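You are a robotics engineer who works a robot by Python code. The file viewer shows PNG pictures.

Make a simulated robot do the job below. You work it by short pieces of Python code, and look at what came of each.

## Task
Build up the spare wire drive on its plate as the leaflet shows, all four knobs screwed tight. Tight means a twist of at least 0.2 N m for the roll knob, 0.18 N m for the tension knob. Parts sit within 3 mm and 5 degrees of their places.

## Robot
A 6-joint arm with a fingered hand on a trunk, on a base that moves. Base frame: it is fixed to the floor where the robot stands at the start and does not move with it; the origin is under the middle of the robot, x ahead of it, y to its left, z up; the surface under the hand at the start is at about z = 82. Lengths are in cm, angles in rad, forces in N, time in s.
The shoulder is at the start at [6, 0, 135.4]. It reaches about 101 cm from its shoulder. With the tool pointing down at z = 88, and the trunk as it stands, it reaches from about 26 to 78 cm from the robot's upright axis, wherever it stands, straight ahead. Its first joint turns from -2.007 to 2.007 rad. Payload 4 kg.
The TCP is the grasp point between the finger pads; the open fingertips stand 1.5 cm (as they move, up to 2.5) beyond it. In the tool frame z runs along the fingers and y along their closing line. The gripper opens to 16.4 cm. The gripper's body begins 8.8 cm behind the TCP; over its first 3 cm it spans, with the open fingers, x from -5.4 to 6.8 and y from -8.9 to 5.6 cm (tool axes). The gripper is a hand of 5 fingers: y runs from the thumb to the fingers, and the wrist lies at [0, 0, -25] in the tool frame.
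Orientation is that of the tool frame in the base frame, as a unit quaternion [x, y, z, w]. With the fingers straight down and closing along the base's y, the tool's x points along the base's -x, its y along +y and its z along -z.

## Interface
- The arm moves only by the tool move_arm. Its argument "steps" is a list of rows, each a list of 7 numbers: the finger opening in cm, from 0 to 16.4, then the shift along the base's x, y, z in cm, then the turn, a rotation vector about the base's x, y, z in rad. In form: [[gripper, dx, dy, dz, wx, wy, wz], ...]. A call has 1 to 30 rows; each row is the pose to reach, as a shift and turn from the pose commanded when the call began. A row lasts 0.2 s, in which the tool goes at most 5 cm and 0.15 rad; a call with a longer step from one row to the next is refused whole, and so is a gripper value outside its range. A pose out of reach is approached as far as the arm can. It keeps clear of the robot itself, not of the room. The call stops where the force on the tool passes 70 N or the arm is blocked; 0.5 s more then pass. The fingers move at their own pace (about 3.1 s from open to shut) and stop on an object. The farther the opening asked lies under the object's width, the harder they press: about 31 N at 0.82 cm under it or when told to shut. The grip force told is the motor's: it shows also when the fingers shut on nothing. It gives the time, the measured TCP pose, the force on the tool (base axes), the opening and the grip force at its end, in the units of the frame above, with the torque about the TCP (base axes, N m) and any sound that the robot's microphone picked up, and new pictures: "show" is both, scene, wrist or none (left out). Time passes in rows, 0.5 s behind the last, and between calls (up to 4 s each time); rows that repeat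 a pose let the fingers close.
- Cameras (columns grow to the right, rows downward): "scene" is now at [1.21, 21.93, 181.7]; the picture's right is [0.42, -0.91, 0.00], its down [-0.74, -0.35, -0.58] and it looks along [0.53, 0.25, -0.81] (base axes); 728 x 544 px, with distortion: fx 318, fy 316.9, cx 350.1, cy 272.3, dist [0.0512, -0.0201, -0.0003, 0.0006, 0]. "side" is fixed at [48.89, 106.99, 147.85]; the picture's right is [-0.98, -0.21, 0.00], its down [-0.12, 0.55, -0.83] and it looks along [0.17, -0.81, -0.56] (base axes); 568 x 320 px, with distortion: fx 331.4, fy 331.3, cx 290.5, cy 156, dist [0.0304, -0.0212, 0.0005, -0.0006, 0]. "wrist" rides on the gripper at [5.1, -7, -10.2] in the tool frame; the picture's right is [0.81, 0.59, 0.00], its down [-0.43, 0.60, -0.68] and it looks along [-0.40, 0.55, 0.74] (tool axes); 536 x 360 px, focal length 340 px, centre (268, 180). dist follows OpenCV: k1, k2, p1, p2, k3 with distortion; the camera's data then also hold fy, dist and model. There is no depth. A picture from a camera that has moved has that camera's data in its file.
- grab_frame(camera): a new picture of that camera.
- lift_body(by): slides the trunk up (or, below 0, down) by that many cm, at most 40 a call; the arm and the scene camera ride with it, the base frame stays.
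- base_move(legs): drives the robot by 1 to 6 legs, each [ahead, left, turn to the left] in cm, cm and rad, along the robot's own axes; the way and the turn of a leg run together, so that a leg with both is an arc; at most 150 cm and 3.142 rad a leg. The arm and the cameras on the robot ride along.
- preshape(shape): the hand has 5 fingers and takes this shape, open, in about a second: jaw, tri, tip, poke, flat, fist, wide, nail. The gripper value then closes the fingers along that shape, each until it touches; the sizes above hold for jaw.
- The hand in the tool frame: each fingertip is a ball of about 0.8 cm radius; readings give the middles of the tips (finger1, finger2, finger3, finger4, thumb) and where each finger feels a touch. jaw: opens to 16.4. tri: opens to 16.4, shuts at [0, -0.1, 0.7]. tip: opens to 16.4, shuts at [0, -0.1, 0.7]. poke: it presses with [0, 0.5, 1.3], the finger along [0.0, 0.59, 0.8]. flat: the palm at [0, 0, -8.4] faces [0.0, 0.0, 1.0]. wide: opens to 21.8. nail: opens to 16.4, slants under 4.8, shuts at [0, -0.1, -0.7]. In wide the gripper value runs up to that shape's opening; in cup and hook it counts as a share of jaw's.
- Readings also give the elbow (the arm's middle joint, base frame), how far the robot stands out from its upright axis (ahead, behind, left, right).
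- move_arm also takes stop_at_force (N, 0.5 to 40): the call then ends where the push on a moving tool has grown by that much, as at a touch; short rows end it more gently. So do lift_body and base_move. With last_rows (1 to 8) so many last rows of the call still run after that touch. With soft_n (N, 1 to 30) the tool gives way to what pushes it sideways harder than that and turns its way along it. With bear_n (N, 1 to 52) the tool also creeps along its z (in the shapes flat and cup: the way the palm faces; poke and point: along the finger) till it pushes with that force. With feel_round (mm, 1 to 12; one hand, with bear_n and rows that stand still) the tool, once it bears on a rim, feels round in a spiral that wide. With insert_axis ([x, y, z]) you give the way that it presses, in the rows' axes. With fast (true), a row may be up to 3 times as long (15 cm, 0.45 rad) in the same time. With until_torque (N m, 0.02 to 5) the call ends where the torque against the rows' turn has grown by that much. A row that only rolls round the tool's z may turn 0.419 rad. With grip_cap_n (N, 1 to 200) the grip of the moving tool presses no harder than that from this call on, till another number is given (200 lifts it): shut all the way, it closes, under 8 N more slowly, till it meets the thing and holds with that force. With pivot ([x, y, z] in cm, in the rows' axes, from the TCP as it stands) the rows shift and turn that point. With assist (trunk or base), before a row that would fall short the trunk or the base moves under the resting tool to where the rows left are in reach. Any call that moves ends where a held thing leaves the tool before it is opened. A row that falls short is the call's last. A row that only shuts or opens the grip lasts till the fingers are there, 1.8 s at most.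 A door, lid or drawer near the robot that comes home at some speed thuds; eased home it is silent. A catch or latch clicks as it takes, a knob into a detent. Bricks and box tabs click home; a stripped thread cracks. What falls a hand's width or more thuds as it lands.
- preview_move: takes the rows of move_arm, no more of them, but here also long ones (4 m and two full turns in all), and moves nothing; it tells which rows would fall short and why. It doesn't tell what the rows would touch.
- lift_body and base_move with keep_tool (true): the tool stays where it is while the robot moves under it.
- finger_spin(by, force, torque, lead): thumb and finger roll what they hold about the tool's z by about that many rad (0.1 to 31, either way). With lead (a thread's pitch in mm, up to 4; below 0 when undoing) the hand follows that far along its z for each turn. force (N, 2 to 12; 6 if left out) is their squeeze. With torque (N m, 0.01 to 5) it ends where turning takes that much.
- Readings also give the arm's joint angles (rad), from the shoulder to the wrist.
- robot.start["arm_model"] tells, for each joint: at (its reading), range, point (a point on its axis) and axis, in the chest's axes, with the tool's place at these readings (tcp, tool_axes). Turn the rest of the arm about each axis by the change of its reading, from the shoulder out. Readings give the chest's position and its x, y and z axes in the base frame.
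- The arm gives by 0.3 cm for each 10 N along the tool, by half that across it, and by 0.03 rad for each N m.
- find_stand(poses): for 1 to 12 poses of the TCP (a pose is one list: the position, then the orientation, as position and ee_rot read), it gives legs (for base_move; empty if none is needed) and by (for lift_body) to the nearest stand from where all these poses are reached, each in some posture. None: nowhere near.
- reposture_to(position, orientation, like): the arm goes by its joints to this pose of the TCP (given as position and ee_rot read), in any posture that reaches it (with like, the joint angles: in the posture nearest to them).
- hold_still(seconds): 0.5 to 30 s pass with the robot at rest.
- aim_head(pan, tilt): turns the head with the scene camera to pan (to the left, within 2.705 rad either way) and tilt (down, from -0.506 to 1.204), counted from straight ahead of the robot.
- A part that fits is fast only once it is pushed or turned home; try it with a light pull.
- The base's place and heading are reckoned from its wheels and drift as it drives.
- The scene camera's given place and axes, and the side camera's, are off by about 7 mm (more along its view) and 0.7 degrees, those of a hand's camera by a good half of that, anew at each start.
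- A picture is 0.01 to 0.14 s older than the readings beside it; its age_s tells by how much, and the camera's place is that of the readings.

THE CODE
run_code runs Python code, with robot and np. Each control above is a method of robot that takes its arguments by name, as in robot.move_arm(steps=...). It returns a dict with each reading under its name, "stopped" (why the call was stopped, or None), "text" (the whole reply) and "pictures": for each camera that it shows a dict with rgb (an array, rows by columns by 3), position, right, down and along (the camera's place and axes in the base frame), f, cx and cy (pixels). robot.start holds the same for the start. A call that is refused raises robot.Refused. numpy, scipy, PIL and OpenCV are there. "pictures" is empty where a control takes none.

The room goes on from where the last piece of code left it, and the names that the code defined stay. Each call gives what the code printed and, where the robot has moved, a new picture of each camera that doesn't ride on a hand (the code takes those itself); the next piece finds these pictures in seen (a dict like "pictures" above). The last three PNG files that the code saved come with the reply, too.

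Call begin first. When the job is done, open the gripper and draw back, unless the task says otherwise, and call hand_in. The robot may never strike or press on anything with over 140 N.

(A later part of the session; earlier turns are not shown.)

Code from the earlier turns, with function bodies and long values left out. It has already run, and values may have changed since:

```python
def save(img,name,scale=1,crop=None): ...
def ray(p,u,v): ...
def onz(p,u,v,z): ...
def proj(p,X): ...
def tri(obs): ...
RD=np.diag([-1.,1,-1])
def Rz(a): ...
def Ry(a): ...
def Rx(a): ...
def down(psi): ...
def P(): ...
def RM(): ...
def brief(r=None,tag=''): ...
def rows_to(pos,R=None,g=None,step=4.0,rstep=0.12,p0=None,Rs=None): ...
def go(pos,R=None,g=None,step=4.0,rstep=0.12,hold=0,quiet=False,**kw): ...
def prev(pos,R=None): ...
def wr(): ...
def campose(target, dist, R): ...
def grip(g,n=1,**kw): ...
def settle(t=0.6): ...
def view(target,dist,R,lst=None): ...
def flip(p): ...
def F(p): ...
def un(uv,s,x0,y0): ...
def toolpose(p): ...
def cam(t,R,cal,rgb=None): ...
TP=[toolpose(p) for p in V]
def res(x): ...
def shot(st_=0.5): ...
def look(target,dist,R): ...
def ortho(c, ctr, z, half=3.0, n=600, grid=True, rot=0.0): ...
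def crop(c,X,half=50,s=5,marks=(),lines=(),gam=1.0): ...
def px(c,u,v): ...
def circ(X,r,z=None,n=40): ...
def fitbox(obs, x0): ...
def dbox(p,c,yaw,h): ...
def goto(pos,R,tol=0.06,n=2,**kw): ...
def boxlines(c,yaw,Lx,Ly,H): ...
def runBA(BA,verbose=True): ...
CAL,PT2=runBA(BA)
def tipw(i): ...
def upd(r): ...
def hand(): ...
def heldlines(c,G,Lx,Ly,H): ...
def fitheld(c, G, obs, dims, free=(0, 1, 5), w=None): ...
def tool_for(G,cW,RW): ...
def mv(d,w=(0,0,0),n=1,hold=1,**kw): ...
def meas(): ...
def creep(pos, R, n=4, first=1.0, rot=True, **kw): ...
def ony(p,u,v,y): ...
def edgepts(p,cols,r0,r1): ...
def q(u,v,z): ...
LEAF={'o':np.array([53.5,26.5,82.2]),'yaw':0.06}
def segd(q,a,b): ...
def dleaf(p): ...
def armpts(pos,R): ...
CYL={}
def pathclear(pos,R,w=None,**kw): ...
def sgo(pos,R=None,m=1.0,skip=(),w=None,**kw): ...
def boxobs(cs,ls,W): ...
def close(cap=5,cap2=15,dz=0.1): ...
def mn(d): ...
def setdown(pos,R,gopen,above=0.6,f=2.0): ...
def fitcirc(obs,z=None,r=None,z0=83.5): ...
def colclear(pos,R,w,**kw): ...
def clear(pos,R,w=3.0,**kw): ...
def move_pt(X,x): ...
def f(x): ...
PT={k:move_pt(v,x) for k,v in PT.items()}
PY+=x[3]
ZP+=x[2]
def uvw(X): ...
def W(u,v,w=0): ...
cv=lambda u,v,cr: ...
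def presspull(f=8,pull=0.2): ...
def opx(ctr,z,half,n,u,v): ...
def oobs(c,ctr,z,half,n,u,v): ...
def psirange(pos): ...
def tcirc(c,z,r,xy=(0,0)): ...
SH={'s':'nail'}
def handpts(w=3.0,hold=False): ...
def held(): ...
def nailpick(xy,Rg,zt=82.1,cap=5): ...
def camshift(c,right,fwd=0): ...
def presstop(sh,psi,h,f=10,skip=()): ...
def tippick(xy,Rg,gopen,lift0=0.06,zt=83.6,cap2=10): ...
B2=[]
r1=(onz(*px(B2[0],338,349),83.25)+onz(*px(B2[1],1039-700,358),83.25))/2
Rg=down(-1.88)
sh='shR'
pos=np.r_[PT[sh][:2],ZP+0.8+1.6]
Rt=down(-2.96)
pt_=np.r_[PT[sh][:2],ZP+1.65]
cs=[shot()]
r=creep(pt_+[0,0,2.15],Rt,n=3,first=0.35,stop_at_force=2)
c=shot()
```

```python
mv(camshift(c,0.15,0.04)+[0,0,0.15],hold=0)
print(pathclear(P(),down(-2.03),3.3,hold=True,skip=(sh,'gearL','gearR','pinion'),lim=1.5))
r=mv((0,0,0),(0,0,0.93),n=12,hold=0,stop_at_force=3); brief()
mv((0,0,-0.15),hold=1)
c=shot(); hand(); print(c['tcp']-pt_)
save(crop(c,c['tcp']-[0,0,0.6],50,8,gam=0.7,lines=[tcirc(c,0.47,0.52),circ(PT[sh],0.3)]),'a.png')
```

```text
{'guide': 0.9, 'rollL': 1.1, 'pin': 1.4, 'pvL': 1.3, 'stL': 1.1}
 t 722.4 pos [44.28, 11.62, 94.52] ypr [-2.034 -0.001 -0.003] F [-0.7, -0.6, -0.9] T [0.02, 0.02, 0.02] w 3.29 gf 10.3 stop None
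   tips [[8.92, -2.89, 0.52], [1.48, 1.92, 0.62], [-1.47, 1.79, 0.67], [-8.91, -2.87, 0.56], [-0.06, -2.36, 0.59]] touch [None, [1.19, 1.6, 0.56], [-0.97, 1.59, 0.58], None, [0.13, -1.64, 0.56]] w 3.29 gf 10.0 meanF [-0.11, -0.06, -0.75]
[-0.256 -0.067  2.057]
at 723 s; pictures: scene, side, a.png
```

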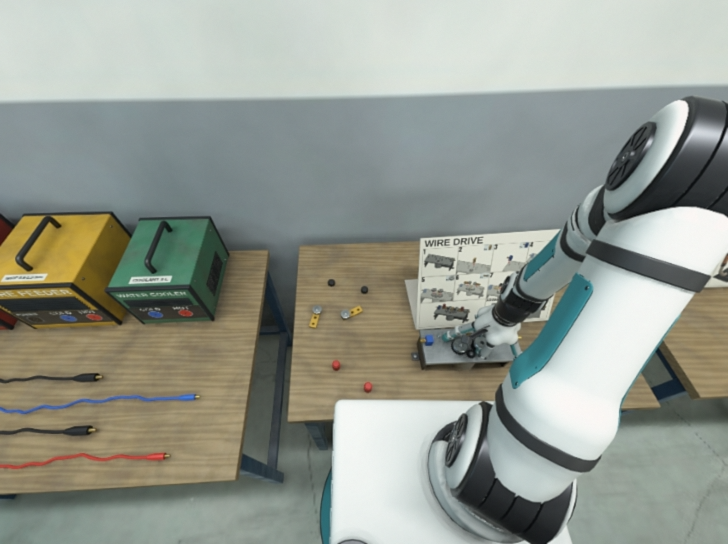

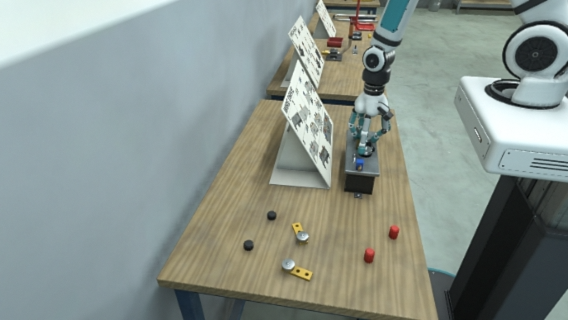

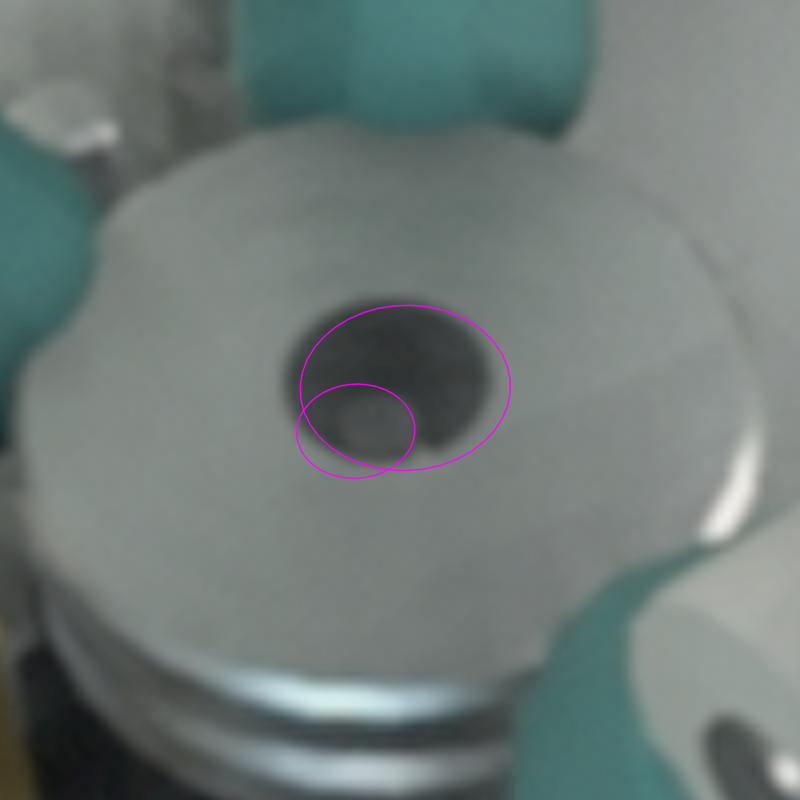

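```python
mv(camshift(c,-0.11,0.04),hold=0)
r=mv((0,0,-1.6),n=20,hold=0,stop_at_force=2.5); brief(); hand(); print(P()-pt_); cs=[shot()]
if abs((P()-pt_)[2]-0.8)<0.2:
    r=mv((0,0,0),n=1,hold=7,bear_n=6); brief(); print(P()-pt_); hand()
    mv((0,0,0.03*r['force'][2]+0.05),hold=0)
    r=grip(4.0,2); brief(); hand()
    mv((0,0,4.5),n=9,hold=0,stop_at_force=5); cs.append(shot())
    CYL['rollR']=(np.r_[PT['shR'][:2],ZP+2.0],1.85)
save(np.hstack([crop(c,PT[sh],100,4,gam=0.7,lines=[circ(PT[sh],1.8,ZP+2.0),circ(PT[sh],0.3)]) for c in cs]),'a.png')
```

```text
>> stopped in row 19: the force on the tool changed by as much as was asked; the commanded pose now lies on the row's line, as far along as the tool got
 t 728.2 pos [44.37, 11.51, 92.97] ypr [-2.036 -0.001 -0.003] F [0.4, 0.0, -0.3] T [-0.01, 0.02, 0.0] w 3.18 gf 10.3 stop stopped in row 19: the force on the tool changed by as much as was asked; the commanded pose now lies on the row's line, as far along as the tool got
   tips [[8.92, -2.89, 0.52], [1.48, 1.92, 0.62], [-1.57, 1.99, 0.58], [-8.91, -2.87, 0.56], [-0.06, -2.36, 0.59]] touch [None, [1.12, 1.63, 0.55], [-1.02, 1.53, 0.65], None, [0.09, -1.7, 0.56]] w 3.18 gf 10.3 meanF None
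[-0.034 -0.151  0.827]
 t 730.5 pos [44.32, 11.57, 92.89] ypr [-2.036 -0.001 -0.003] F [-0.4, 0.2, 5.4] T [0.01, 0.01, 0.01] w 3.25 gf 10.0 stop None
[-0.084 -0.091  0.747]
   tips [[8.92, -2.89, 0.52], [1.48, 1.92, 0.62], [-1.4, 2.07, 0.7], [-8.91, -2.87, 0.56], [0.07, -2.23, 0.59]] touch [None, [1.11, 1.62, 0.61], [-0.98, 1.68, 0.6], None, [0.11, -1.7, 0.71]] w 3.25 gf 10.0 meanF [-0.24, -0.05, 4.69]
 t 732.4 pos [44.3, 11.61, 92.95] ypr [-2.036 -0.001 -0.003] F [-0.2, 0.5, -1.3] T [0.01, 0.04, -0.02] w 4.08 gf 0.1 stop None
   tips [[10.64, -3.55, -0.66], [1.57, 2.35, 0.54], [-1.64, 2.31, 0.5], [-10.55, -3.44, -0.6], [-0.03, -2.87, 0.63]] touch None w 4.08 gf 0.1 meanF [0.12, 0.08, -0.49]
at 735 s; pictures: scene, side, a.png
```

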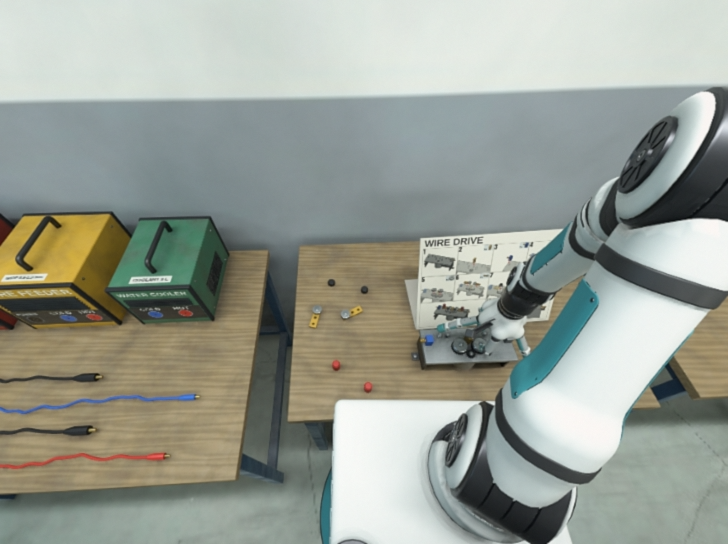

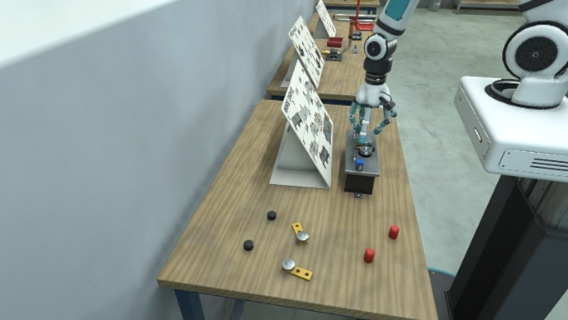

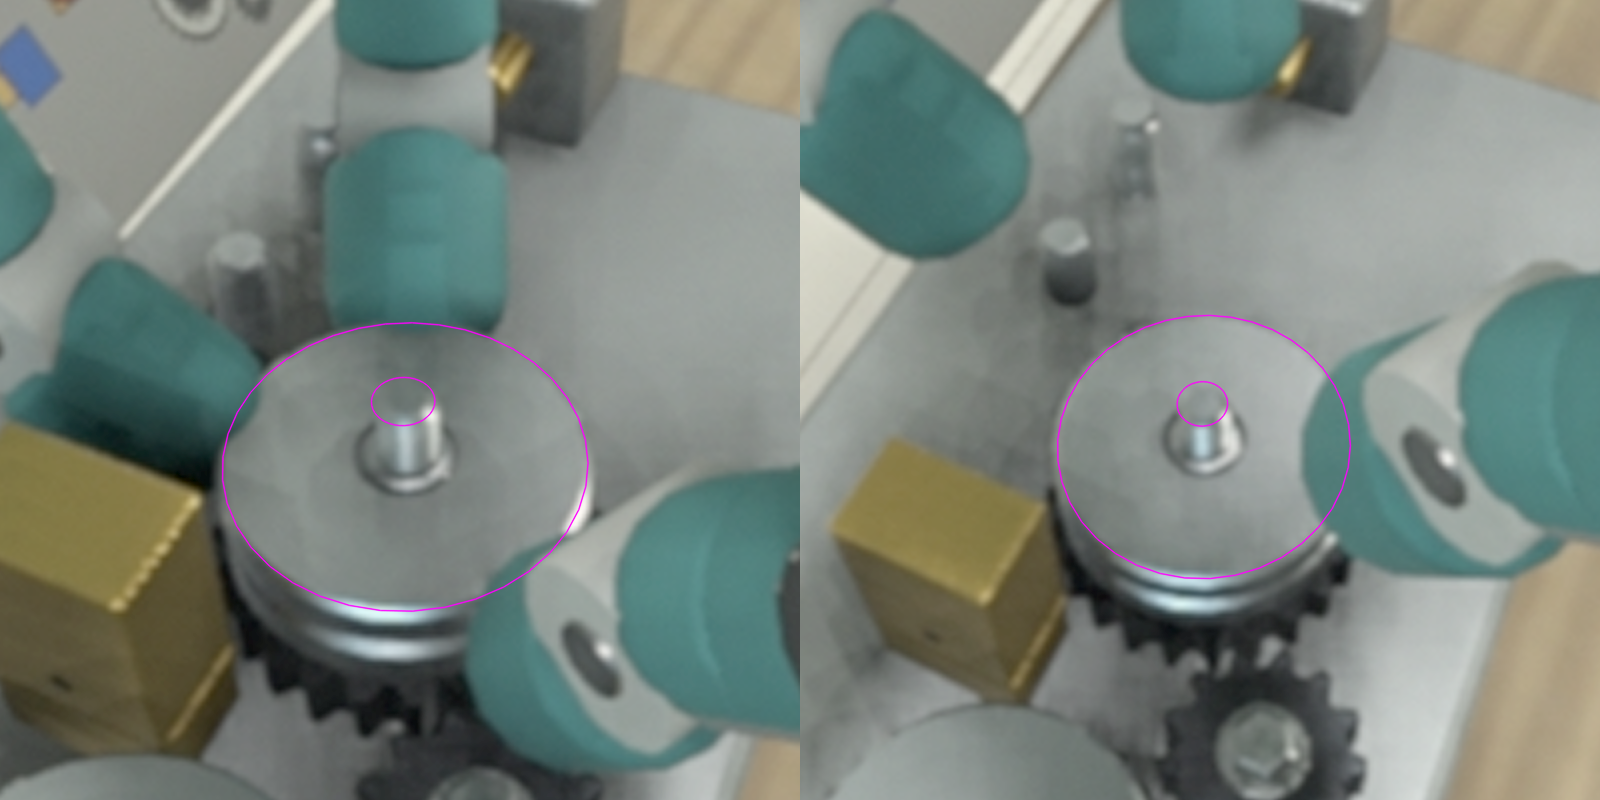

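```python
for side,sg in (('L',1),('R',-1)):
  pv=PT['pv'+side]; stt=PT['st'+side]
  rc=W(1.545,sg*5.21-sg*2.5)
  for dz in (0,0.3,0.6,0.9):
    pos=rc+[0,0,dz+2.2]; lo,hi=psirange(pos); SH['s']='tip'
    o=[(round(psi,2),min(mn(clear(pos,down(psi),w,hold=True,lim=1.5,arm=False)) for w in (2.6,3.3))) for psi in np.arange(lo,hi,0.05)]
    print(side,'roller',dz,[(float(a),b) for a,b in o if b>=-0.1])
  SH['s']='nail'
  for dz in (0,0.3,0.6,0.9):
    for psi in (PY-np.pi/2,PY-3*np.pi/2):
      o=[]
      for v in (5.5,6,6.5,7):
        pos=W(1.545,sg*v,dz+0.1); a={}
        for w in (2.0,2.8):
            for k,x_ in clear(pos,down(psi),w,hold=True,lim=1.5,arm=False).items(): a[k]=min(x_,a.get(k,9))
        k=min(a,key=a.get); o.append((v,k,a[k]))
      print(side,'bar',dz,round(psi,2),o)
SH['s']='tip'
```

```text
L roller 0 [(-2.38, -0.1), (0.12, -0.1)]
L roller 0.3 [(-2.38, -0.1), (0.12, -0.1), (0.17, -0.1)]
L roller 0.6 [(-2.38, -0.1), (-2.33, -0.1), (0.12, -0.1), (0.17, -0.1)]
L roller 0.9 [(-2.38, -0.1), (-2.33, 0.0), (-2.28, -0.1), (-2.23, -0.1), (0.12, -0.1), (0.17, 0.0), (0.22, -0.0), (0.27, -0.1)]
L bar 0 -1.53 [(5.5, 'rollR', -1.5), (6, 'rollR', -1.9), (6.5, 'rollR', -2.2), (7, 'rollR', -2.4)]
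L bar 0 -4.67 [(5.5, 'rollL', -1.7), (6, 'rollL', -1.6), (6.5, 'rollL', -1.5), (7, 'rollL', -1.0)]
L bar 0.3 -1.53 [(5.5, 'rollR', -1.5), (6, 'rollR', -1.8), (6.5, 'rollR', -2.1), (7, 'rollR', -2.4)]
L bar 0.3 -4.67 [(5.5, 'rollL', -1.4), (6, 'rollL', -1.3), (6.5, 'rollL', -1.2), (7, 'rollL', -1.0)]
L bar 0.6 -1.53 [(5.5, 'rollR', -1.3), (6, 'rollR', -1.7), (6.5, 'rollR', -2.1), (7, 'rollR', -2.1)]
L bar 0.6 -4.67 [(5.5, 'shL', -1.2), (6, 'rollL', -1.1), (6.5, 'rollL', -1.0), (7, 'rollL', -0.9)]
L bar 0.9 -1.53 [(5.5, 'rollR', -1.3), (6, 'rollR', -1.6), (6.5, 'rollR', -1.9), (7, 'rollR', -1.9)]
L bar 0.9 -4.67 [(5.5, 'shL', -1.1), (6, 'rollL', -0.9), (6.5, 'rollL', -0.8), (7, 'rollL', -0.6)]
R roller 0 [(-3.21, -0.1), (-0.71, -0.1), (-0.66, -0.1)]
R roller 0.3 [(-3.21, -0.1), (-0.71, -0.1), (-0.66, -0.1)]
R roller 0.6 [(-3.26, -0.1), (-3.21, -0.0), (-3.16, -0.1), (-0.71, -0.1), (-0.66, -0.1)]
R roller 0.9 [(-3.36, -0.1), (-3.31, -0.1), (-3.26, 0.0), (-3.21, -0.0), (-3.16, -0.1), (-0.81, -0.1), (-0.76, 0.0), (-0.71, 0.0), (-0.66, -0.1)]
R bar 0 -1.53 [(5.5, 'rollL', -1.5), (6, 'rollL', -1.9), (6.5, 'rollL', -2.2), (7, 'rollL', -2.4)]
R bar 0 -4.67 [(5.5, 'rollR', -1.6), (6, 'rollR', -1.6), (6.5, 'rollR', -1.4), (7, 'rollR', -1.0)]
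R bar 0.3 -1.53 [(5.5, 'rollL', -1.5), (6, 'rollL', -1.8), (6.5, 'rollL', -2.1), (7, 'rollL', -2.4)]
R bar 0.3 -4.67 [(5.5, 'rollR', -1.4), (6, 'rollR', -1.3), (6.5, 'rollR', -1.2), (7, 'rollR', -0.9)]
R bar 0.6 -1.53 [(5.5, 'rollL', -1.4), (6, 'rollL', -1.7), (6.5, 'rollL', -2.1), (7, 'rollL', -2.1)]
R bar 0.6 -4.67 [(5.5, 'rollR', -1.2), (6, 'rollR', -1.1), (6.5, 'rollR', -1.0), (7, 'rollR', -0.9)]
R bar 0.9 -1.53 [(5.5, 'rollL', -1.4), (6, 'rollL', -1.7), (6.5, 'rollL', -1.9), (7, 'rollL', -1.9)]
R bar 0.9 -4.67 [(5.5, 'shR', -1.0), (6, 'rollR', -0.8), (6.5, 'rollR', -0.7), (7, 'tubeR', -0.8)]
at 735 s; pictures: none, as the robot has not moved
```

```python
for side,sg,pss in (('L',1,(0.08,0.14,0.2,0.26)),('R',-1,(-3.31,-3.25,-3.19,-3.13))):
  for psi in pss:
    rc=W(1.545,sg*2.71)
    print(side,psi,[clear(rc+[0,0,dz+2.25],down(psi),w,hold=True,lim=0.5,arm=False) for dz,w in ((0,2.6),(0,3.2),(0.6,3.2))])
grip(8,1)
sgo([46,22,99],down(-2.0)); sgo([52,46,96],down(-2.2)); 
B2=[]; Ta=np.array([59,46,83])
sgo([55,48,90],down(-1.5)); B2.append(shot())
sgo([59.5,49,88.5],down(-2.75)); B2.append(shot())
save(np.hstack([ortho(c,Ta,82.78,5,750,grid=False) for c in B2]),'a.png')
save(np.hstack([c['rgb'] for c in B2]),'b.png',1.5)
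```

```text
L 0.08 [{'guide': -0.2, 'rollL': 0.1, 'pvL': 0.3, 'gearL': 0.3, 'leaf': 0.4}, {'guide': -0.2, 'rollL': 0.1, 'pvL': 0.3, 'gearL': 0.3, 'leaf': 0.4}, {'guide': -0.2, 'rollL': 0.1}]
L 0.14 [{'rollL': -0.1, 'guide': -0.1, 'pvL': 0.2, 'gearL': 0.2, 'leaf': 0.3}, {'rollL': -0.1, 'guide': -0.0, 'pvL': 0.2, 'gearL': 0.2, 'leaf': 0.3}, {'guide': -0.0, 'rollL': -0.0}]
L 0.2 [{'rollL': -0.2, 'pvL': 0.1, 'guide': 0.1, 'leaf': 0.1, 'gearL': 0.2}, {'rollL': -0.2, 'pvL': 0.1, 'guide': 0.1, 'leaf': 0.1, 'gearL': 0.2}, {'rollL': -0.1, 'guide': 0.1, 'leaf': 0.4, 'pvL': 0.5}]
L 0.26 [{'rollL': -0.4, 'pvL': -0.0, 'leaf': 0.1, 'gearL': 0.1, 'guide': 0.2}, {'rollL': -0.4, 'pvL': -0.1, 'leaf': 0.1, 'gearL': 0.1, 'guide': 0.3}, {'rollL': -0.3, 'guide': 0.3, 'leaf': 0.4, 'pvL': 0.4}]
R -3.31 [{'rollR': -0.3, 'pvR': -0.0, 'leaf': 0.1, 'gearR': 0.2, 'guide': 0.2}, {'rollR': -0.3, 'pvR': -0.0, 'leaf': 0.1, 'gearR': 0.1, 'guide': 0.3}, {'rollR': -0.2, 'guide': 0.3, 'leaf': 0.4, 'pvR': 0.4}]
R -3.25 [{'rollR': -0.2, 'guide': 0.1, 'pvR': 0.1, 'leaf': 0.2, 'gearR': 0.2}, {'rollR': -0.2, 'pvR': 0.1, 'guide': 0.1, 'leaf': 0.2, 'gearR': 0.2}, {'rollR': -0.1, 'guide': 0.1, 'leaf': 0.5, 'pvR': 0.5}]
R -3.19 [{'guide': -0.1, 'rollR': -0.0, 'pvR': 0.2, 'gearR': 0.3, 'leaf': 0.3}, {'guide': -0.0, 'rollR': -0.0, 'pvR': 0.2, 'gearR': 0.3, 'leaf': 0.3}, {'guide': -0.0, 'rollR': 0.0}]
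R -3.13 [{'guide': -0.2, 'rollR': 0.1, 'pvR': 0.3, 'gearR': 0.3, 'leaf': 0.4}, {'guide': -0.2, 'rollR': 0.1, 'pvR': 0.3, 'gearR': 0.4, 'leaf': 0.4}, {'guide': -0.2, 'rollR': 0.2}]
at 747 s; pictures: scene, side, a.png, b.png
```

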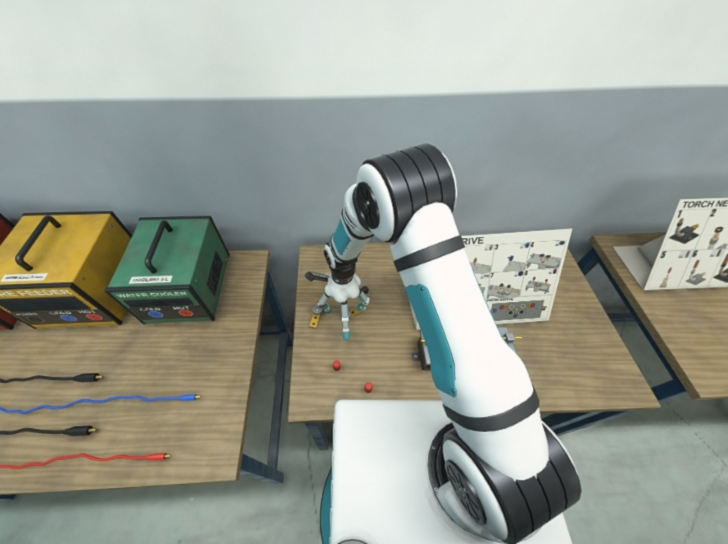

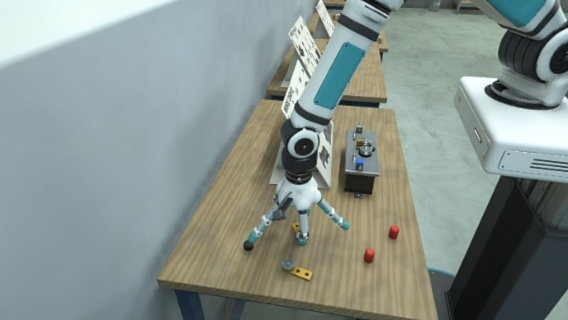

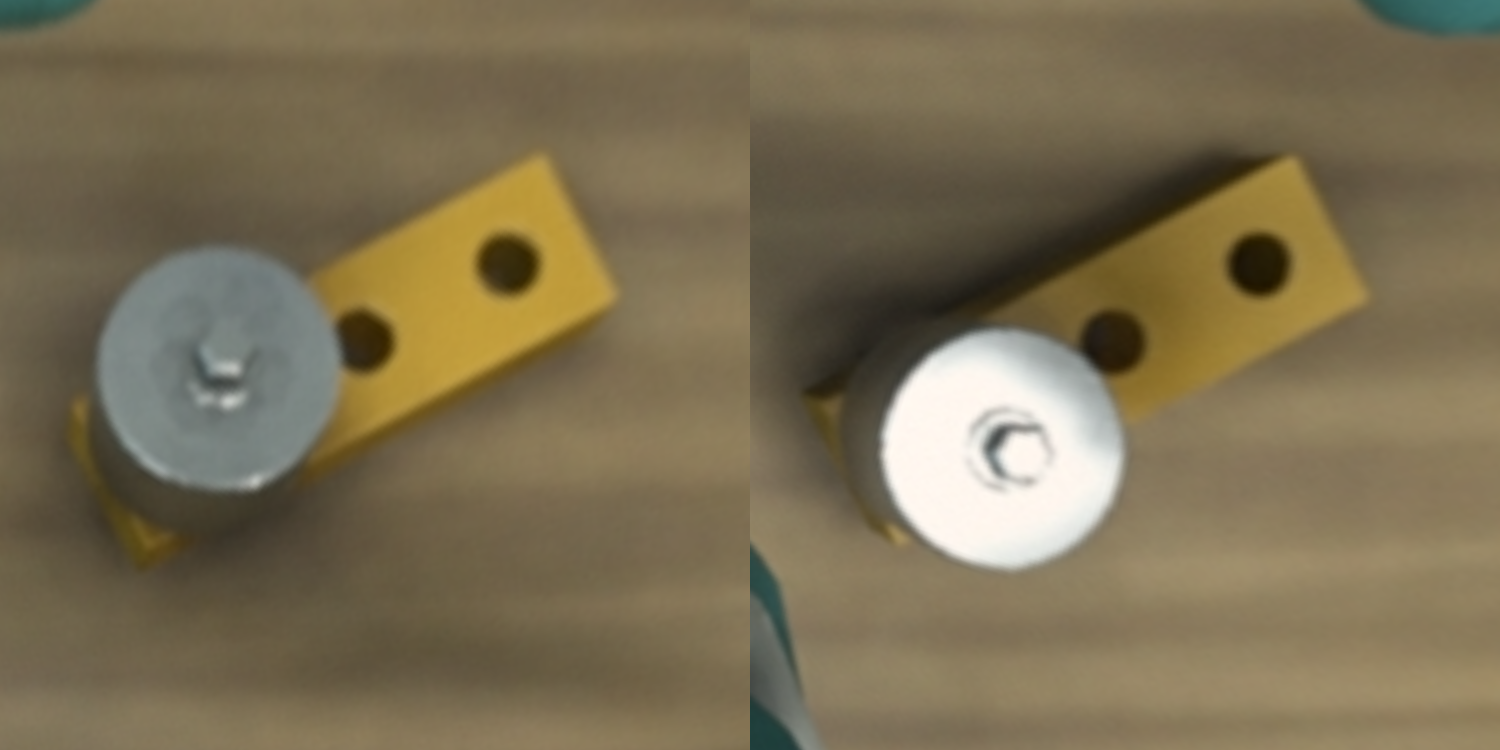

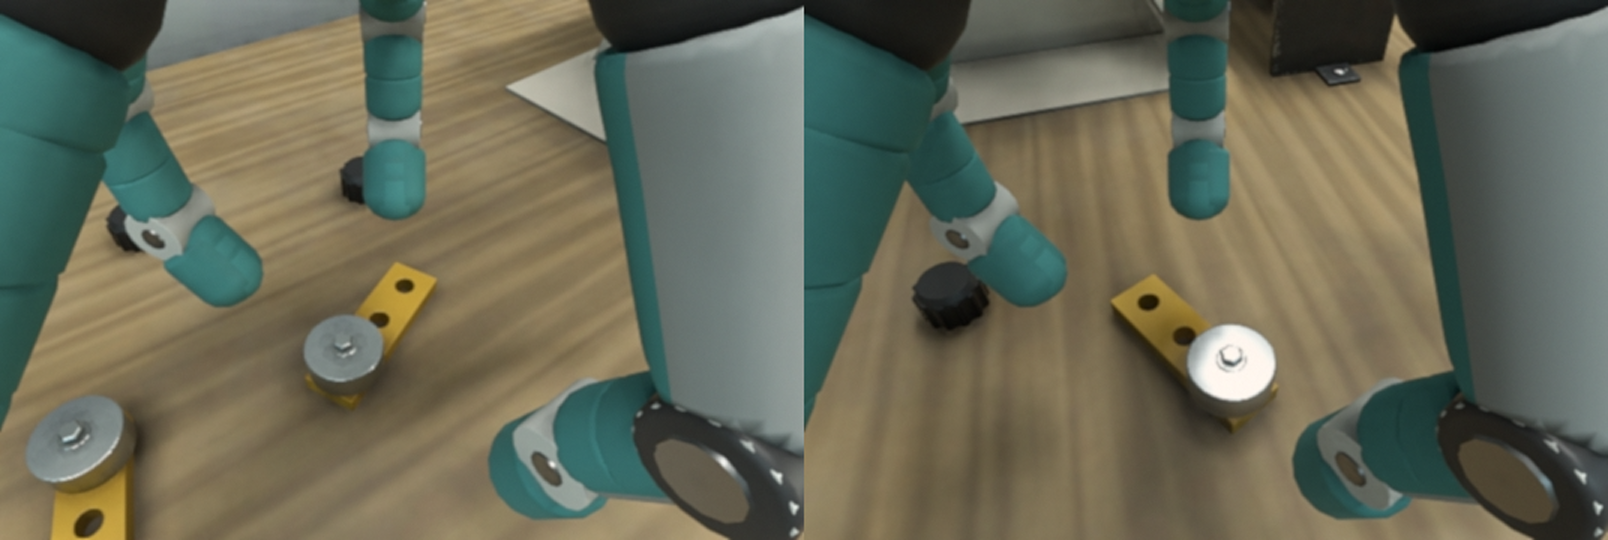

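```python
cv_=[cam(*TP[i],CAL) for i in range(6)]
U=lambda i,u,v:(cv_[i],*un((u,v),3.5,40,60))
for nm,o in dict(l=[U(0,57,635),U(1,252,249),U(3,990,86),U(2,610,68)],r=[U(0,208,436),U(1,473,187),U(3,1158,215)],k=[U(0,340,140),U(2,1246,119)]).items():
    X,e=tri(o); print(nm,X,e,dleaf(X[None])+0.2, ((X-LEAF['o'])@Rz(LEAF['yaw']))@[26.8,0,-15.2]/30.8)
oo=lambda i,u,v: oobs(B2[i],Ta,82.78,5,750,u-750*i,v)
hs,e=tri([oo(0,508,264),oo(1,1259,264)]); print(hs,e)
hp,e=tri([oo(0,362,340),oo(1,1112,342)]); print(hp,e)
rc_,e=tri([oo(0,219,368),oo(1,1003,449)]); print(rc_,e)
k1=opx(Ta,82.78,5,750,(546+1296-750)/2,153); k2=opx(Ta,82.78,5,750,(620+1371-750)/2,296)
baz=np.arctan2(*(hs-rc_)[1::-1]); print(baz,np.arctan2(*(hs-hp)[1::-1]),np.linalg.norm((hs-rc_)[:2]),np.linalg.norm((hp-rc_)[:2]),np.linalg.norm(k1-k2),np.linalg.norm(((k1+k2)/2-rc_)[:2]))
for k in ('arm1','arm1b','arm1c'): CYL.pop(k,None)
for nm,psi in (('L .14',baz-(PY+np.pi/2-0.14)),('L -2.38',baz-(PY+np.pi/2+2.38)+2*np.pi),('R -3.2',baz-(PY-np.pi/2+3.2)),('R -.68',baz-(PY-np.pi/2+0.68))):
    print(nm,psi,colclear(np.r_[rc_[:2],84.3],down(psi),4.2),psirange(rc_))
```

```text
l [58.319 18.566 89.779] [0.039, 0.092, 0.048, 0.029] [0.2] 0.031832828317097564
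r [58.123 12.78  88.558] [0.06, 0.094, 0.05] [0.238] 0.16193766644645807
k [58.846  0.449 87.614] [0.022, 0.022] [0.612] 0.6120030356914128
[60.472 44.218 82.787] [0.005, 0.005]
[59.438 46.181 82.808] [0.005, 0.005]
[58.262 48.388 84.041] [0.007, 0.007]
-1.0834785498626516 -1.0858462826313082 4.718895084891956 2.5002584011371214 2.1499043906390085 5.851154001776237
L .14 -2.5586978865992993 {'arm2': 2.1} (np.float64(-4.097157623518001), np.float64(1.802842376481999))
L -2.38 1.2044874205802865 {'arm2': 2.1} (np.float64(-4.097157623518001), np.float64(1.802842376481999))
R -3.2 -2.757105233009507 {'bk1': 2.8, 'arm2': 3.8} (np.float64(-4.097157623518001), np.float64(1.802842376481999))
R -.68 -0.2371052330095066 {'bk2': 0.4} (np.float64(-4.097157623518001), np.float64(1.802842376481999))
at 747 s; pictures: none, as the robot has not moved
```

```python
Rg=down(1.204); pg=np.r_[rc_[:2],84.3]
CYL['arm1']=(np.r_[rc_[:2],84.35],1.5)
sgo([58.3,48.4,90],down(-1.0)); sgo([58.3,48.4,90],Rg); grip(4.2,1)
go(pg+[0,0,2.8],Rg,step=0.6,quiet=True)
creep(pg+[0,0,0.3],Rg,n=4,stop_at_force=3); hand()
r=mv((0,0,-0.36),n=5,hold=0,stop_at_force=2); brief(); hand(); cs=[shot()]
close(5,15,0.05); cs.append(shot()); zpick=cs[-1]['tcp'][2]
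r=mv((0,0,1.6),n=4,hold=3); brief(); hand(); cs.append(shot())
del CYL['arm1']
save(np.hstack([c['rgb'] for c in cs]),'a.png')
```

```text
creep end err [ 0.019 -0.042  0.009] rot mrad [ 0.48  -1.288 -2.892] F [1.3, -0.9, 0.4]
   tips [[11.22, -3.62, -1.0], [1.67, 2.48, 0.66], [-1.69, 2.32, 0.72], [-11.02, -3.51, -0.77], [-0.01, -2.91, 0.7]] touch None w 4.03 gf 0.0 meanF None
 t 761.5 pos [58.26, 48.35, 84.28] ypr [ 1.201 -0.001 -0.003] F [-0.9, -0.2, 0.7] T [-0.02, -0.01, -0.02] w 4.03 gf 0.0 stop None
   tips [[11.22, -3.62, -1.0], [1.67, 2.48, 0.66], [-1.69, 2.32, 0.72], [-11.02, -3.51, -0.77], [-0.01, -2.91, 0.7]] touch None w 4.03 gf 0.0 meanF None
 t 764.4 pos [58.26, 48.35, 84.25] ypr [ 1.201 -0.002 -0.001] F [0.2, 0.3, 0.7] T [0.01, -0.01, 0.01] w 2.52 gf 5.1 stop None
   tips [[9.73, -3.08, 0.2], [1.34, 1.66, 0.6], [-1.22, 1.78, 0.73], [-9.37, -2.98, 0.32], [0.02, -2.01, 0.74]] touch [None, [0.95, 1.23, 0.67], [-0.9, 1.24, 0.68], None, [0.12, -1.45, 0.83]] w 2.52 gf 5.1 meanF [0.05, 0.07, 0.33]
 t 765.5 pos [58.26, 48.35, 84.25] ypr [ 1.201 -0.002 -0.001] F [0.4, -0.5, 0.7] T [-0.01, 0.0, -0.03] w 2.49 gf 15.1 stop None
   tips [[9.92, -3.16, 0.08], [1.19, 1.74, 0.56], [-1.17, 1.69, 0.64], [-9.02, -2.91, 0.6], [-0.03, -1.88, 0.5]] touch [None, [0.97, 1.4, 0.62], [-0.96, 1.23, 0.75], None, [0.12, -1.52, 0.78]] w 2.49 gf 15.1 meanF [-0.05, -0.13, 0.07]
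 t 767.5 pos [58.09, 48.37, 85.9] ypr [1.201 0.    0.   ] F [0.2, 0.1, -1.6] T [0.01, -0.01, -0.01] w 2.49 gf 15.1 stop None
   tips [[9.92, -3.16, 0.08], [1.19, 1.74, 0.56], [-1.17, 1.69, 0.64], [-9.02, -2.91, 0.6], [-0.03, -1.88, 0.5]] touch [None, [0.86, 1.38, 0.56], [-0.86, 1.17, 0.69], None, [0.11, -1.48, 0.81]] w 2.49 gf 15.1 meanF [0.08, 0.07, -0.84]
at 768 s; pictures: scene, side, a.png
```

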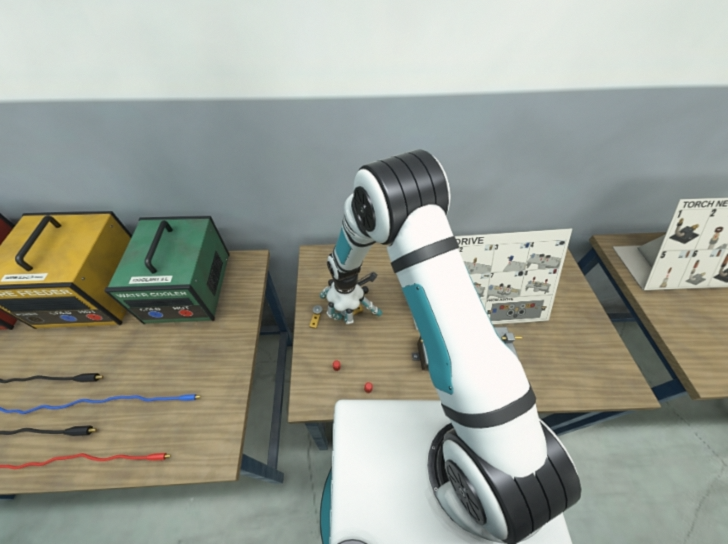

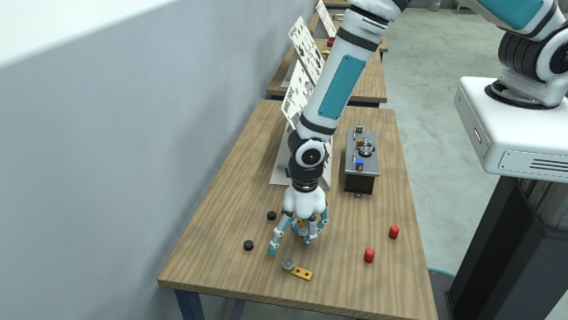

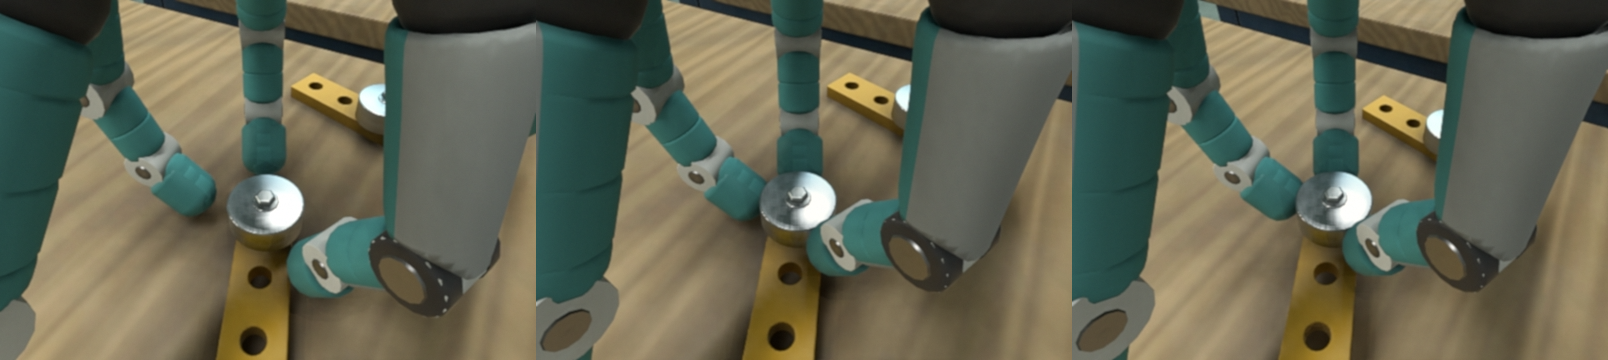

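```python
print(zpick); zb=zpick-82.79
go(P()+[0,0,5],None,step=1.0,quiet=True); held()
sgo([54,46,92],down(-0.6),w=2.6,step=1.5,rstep=0.08); held()
Rt=down(-2.38)
sgo([48,40,99],Rt,w=2.6,step=1.5,rstep=0.08); held(); hand()
rcW=W(1.545,2.72)
sgo(rcW+[0,0,zb+0.7+4.6],Rt,w=2.6,step=1.5); held(); hand()
c=shot()
ctr=W(1.545,5.5,0); zt=c['tcp'][2]-zb
save(np.hstack([ortho(c,ctr,zt,4,800,grid=False),crop(c,W(1.5,5.0,5),100,4,gam=0.7,marks=list(PT.values()))]),'a.png')
```

```text
84.23957881570254
   tips [[9.45, -3.07, 0.34], [1.27, 1.76, 0.6], [-1.17, 1.69, 0.64], [-8.8, -2.9, 0.53], [-0.03, -1.88, 0.5]] touch [None, [0.92, 1.34, 0.57], [-0.91, 1.18, 0.59], None, [0.12, -1.55, 0.76]] w 2.63 gf 14.6 meanF None
   tips [[9.45, -3.07, 0.34], [1.27, 1.76, 0.6], [-1.17, 1.69, 0.64], [-8.8, -2.9, 0.53], [-0.03, -1.88, 0.5]] touch [None, [0.88, 1.26, 0.58], [-0.87, 1.24, 0.57], None, [0.12, -1.45, 0.72]] w 2.47 gf 15.0 meanF None
at 784 s; pictures: scene, side, a.png
```

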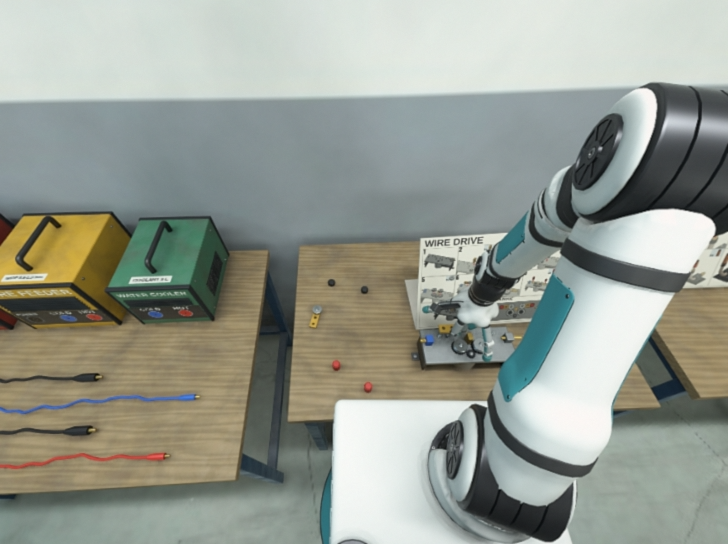

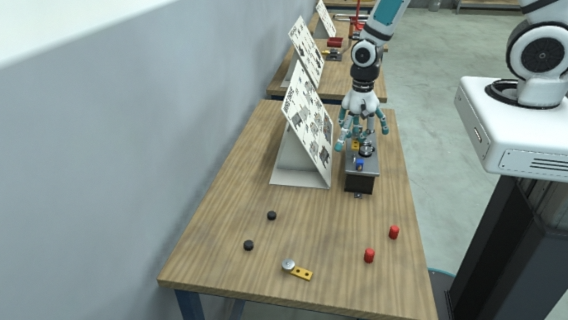

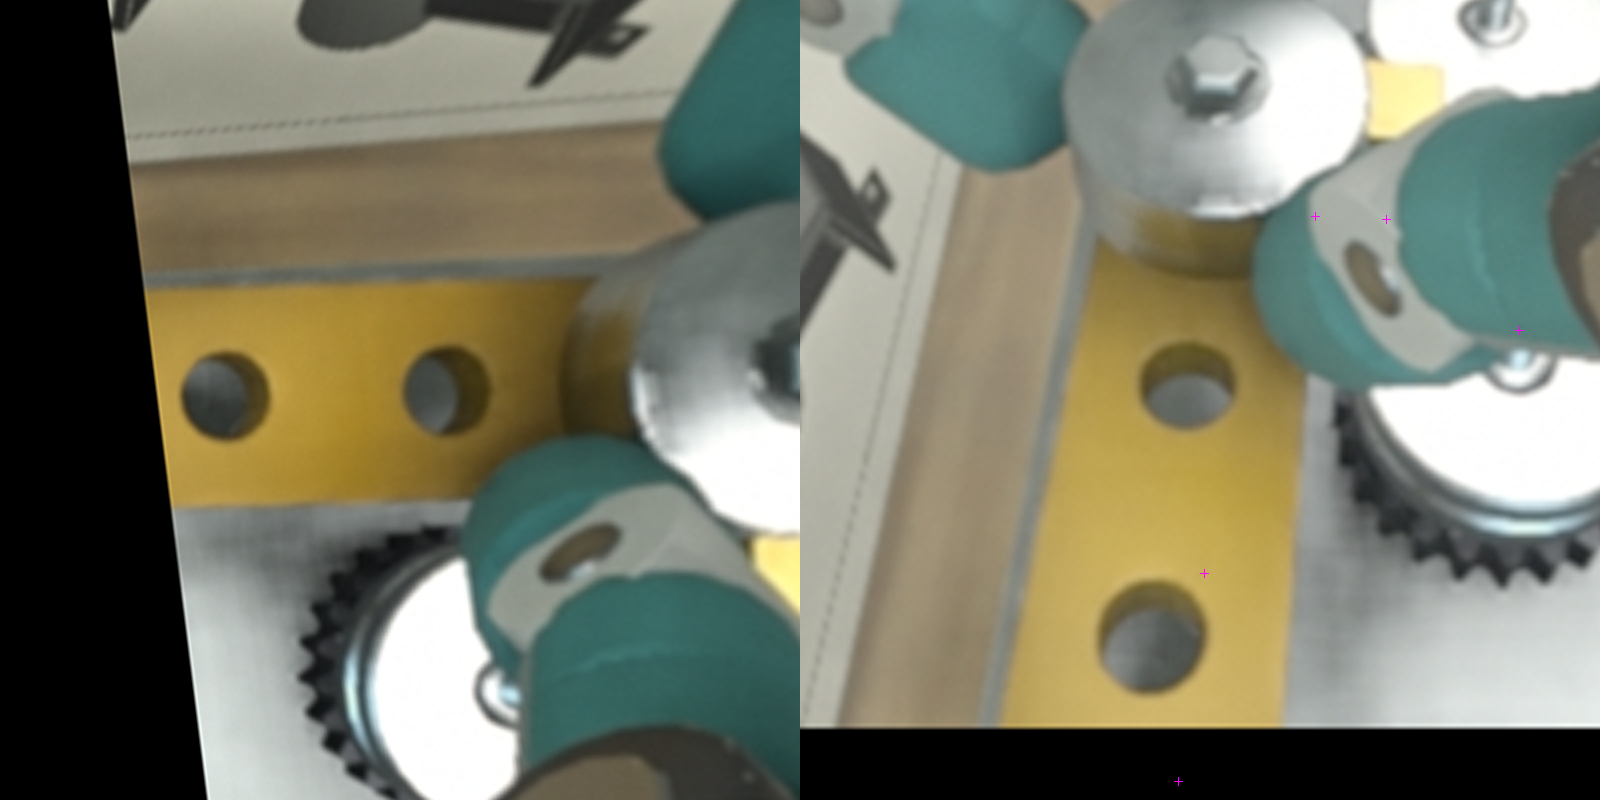

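```python
Hs=c['R'].T@(opx(ctr,zt,4,800,226,396)-c['tcp']); Hp=c['R'].T@(opx(ctr,zt,4,800,447,390)-c['tcp']); print(Hs,Hp)
def armpose(Hs,Hp,side):
    a=PT['st'+side]; b=PT['pv'+side]; sg=1 if side=='L' else -1
    dt=RD@(Hs-Hp); psi=PY+sg*np.pi/2-np.arctan2(dt[1],dt[0]); R=down(psi)
    pos=np.r_[(a+b)[:2]/2,ZP+0.7]-R@((Hs+Hp)/2); return pos,R,psi
pt_,Rt,psi=armpose(Hs,Hp,'L'); print(pt_,psi,uvw(pt_),clear(pt_,Rt,2.5,hold=True,lim=0.6))
creep(pt_+[0,0,3.4],Rt,n=3)
r=creep(pt_+[0,0,1.95],Rt,n=3,first=0.35,stop_at_force=2); hand(); c=shot()
zt=c['tcp'][2]-zb
def tl(c,H,r,dz=0): return tcirc(c,H[2]+dz,r,H[:2])
save(crop(c,W(1.545,5.6,2.6),75,6,gam=0.7,marks=list(PT.values()),lines=[tl(c,Hs,.43),tl(c,Hp,.43),circ(PT['stL'],0.35),circ(PT['pvL'],0.35)]),'a.png')
```

```text
[ 3.222 -3.403  1.435] [ 1.745 -1.757  1.441]
[47.515 17.245 92.631] 3.917473451030214 [1.427 2.759 2.138] {'rollL': -0.2, 'guide': -0.2, 'gearL': 0.1, 'pvL': 0.6}
creep end err [-0.009  0.068 -0.072] rot mrad [4.705 1.51  0.585] F [0.0, -0.3, -0.7]
creep end err [-0.035  0.051  0.163] rot mrad [-2.468 -4.253 -0.757] F [1.0, -0.9, -1.6]
   tips [[9.57, -3.17, 0.32], [1.21, 1.69, 0.55], [-1.17, 1.69, 0.64], [-8.8, -2.9, 0.53], [-0.03, -1.88, 0.5]] touch [None, [0.93, 1.2, 0.73], [-0.93, 1.18, 0.63], None, [0.14, -1.5, 0.62]] w 2.51 gf 14.4 meanF None
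at 789 s; pictures: scene, side, a.png
```

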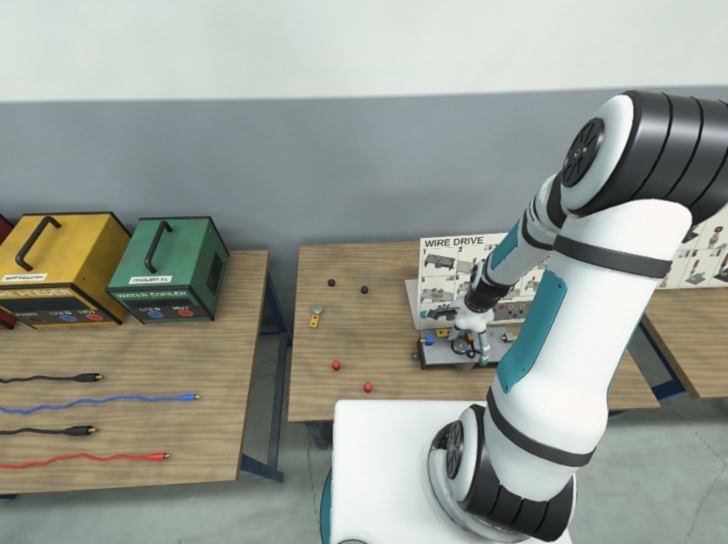

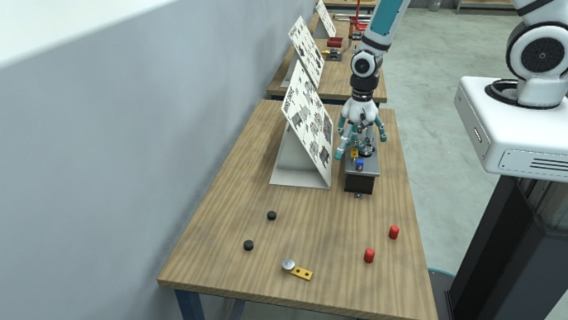

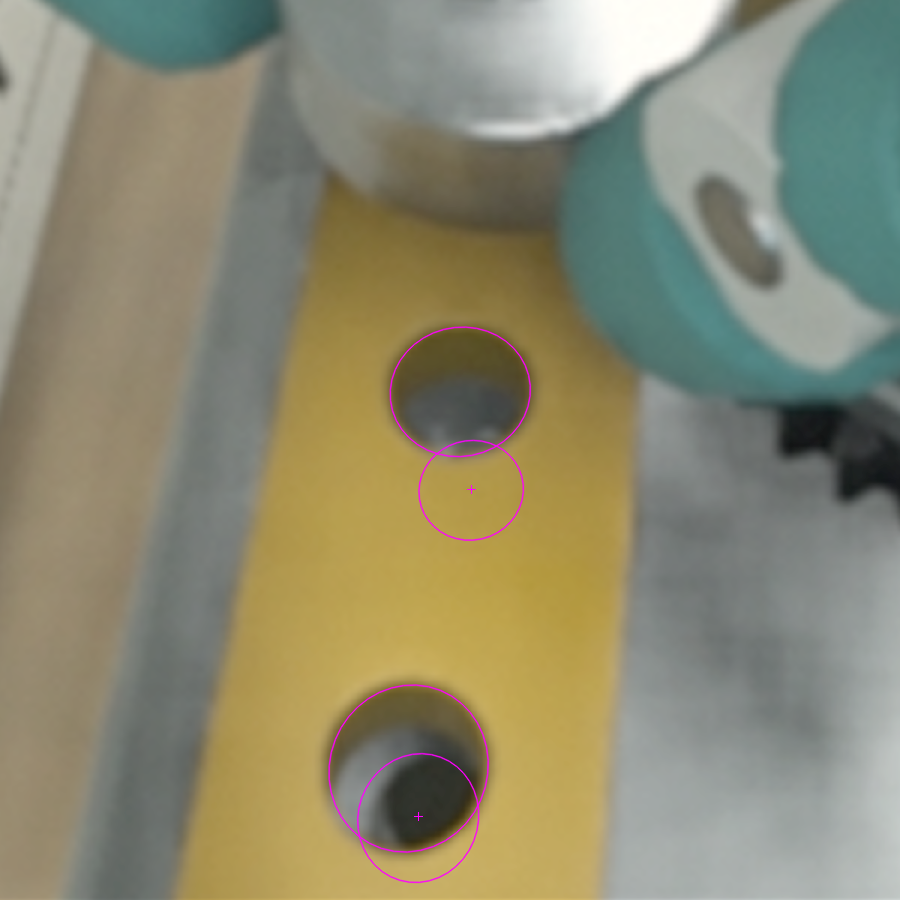

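```python
r=mv((0,0,-0.2),n=3,hold=0,stop_at_force=1.5); c=shot(); print(c['tcp']-pt_,r['force'])
def holes(c):
    a=crop(c,c['R']@Hs+c['tcp']-[0,0,0.3],22,16,gam=0.8,lines=[tl(c,Hs,.43,0.7),circ(PT['st'+side],0.35)])
    b=crop(c,c['R']@Hp+c['tcp']-[0,0,0.3],22,16,gam=0.8,lines=[tl(c,Hp,.43,0.7),circ(PT['pv'+side],0.35)])
    return np.hstack([a,b])
side='L'; save(holes(c),'a.png'); save(c,'b.png',2)
```

```text
[-0.063 -0.111  1.804] [1.2, 0.7, -1.1]
at 791 s; pictures: scene, side, a.png, b.png
```

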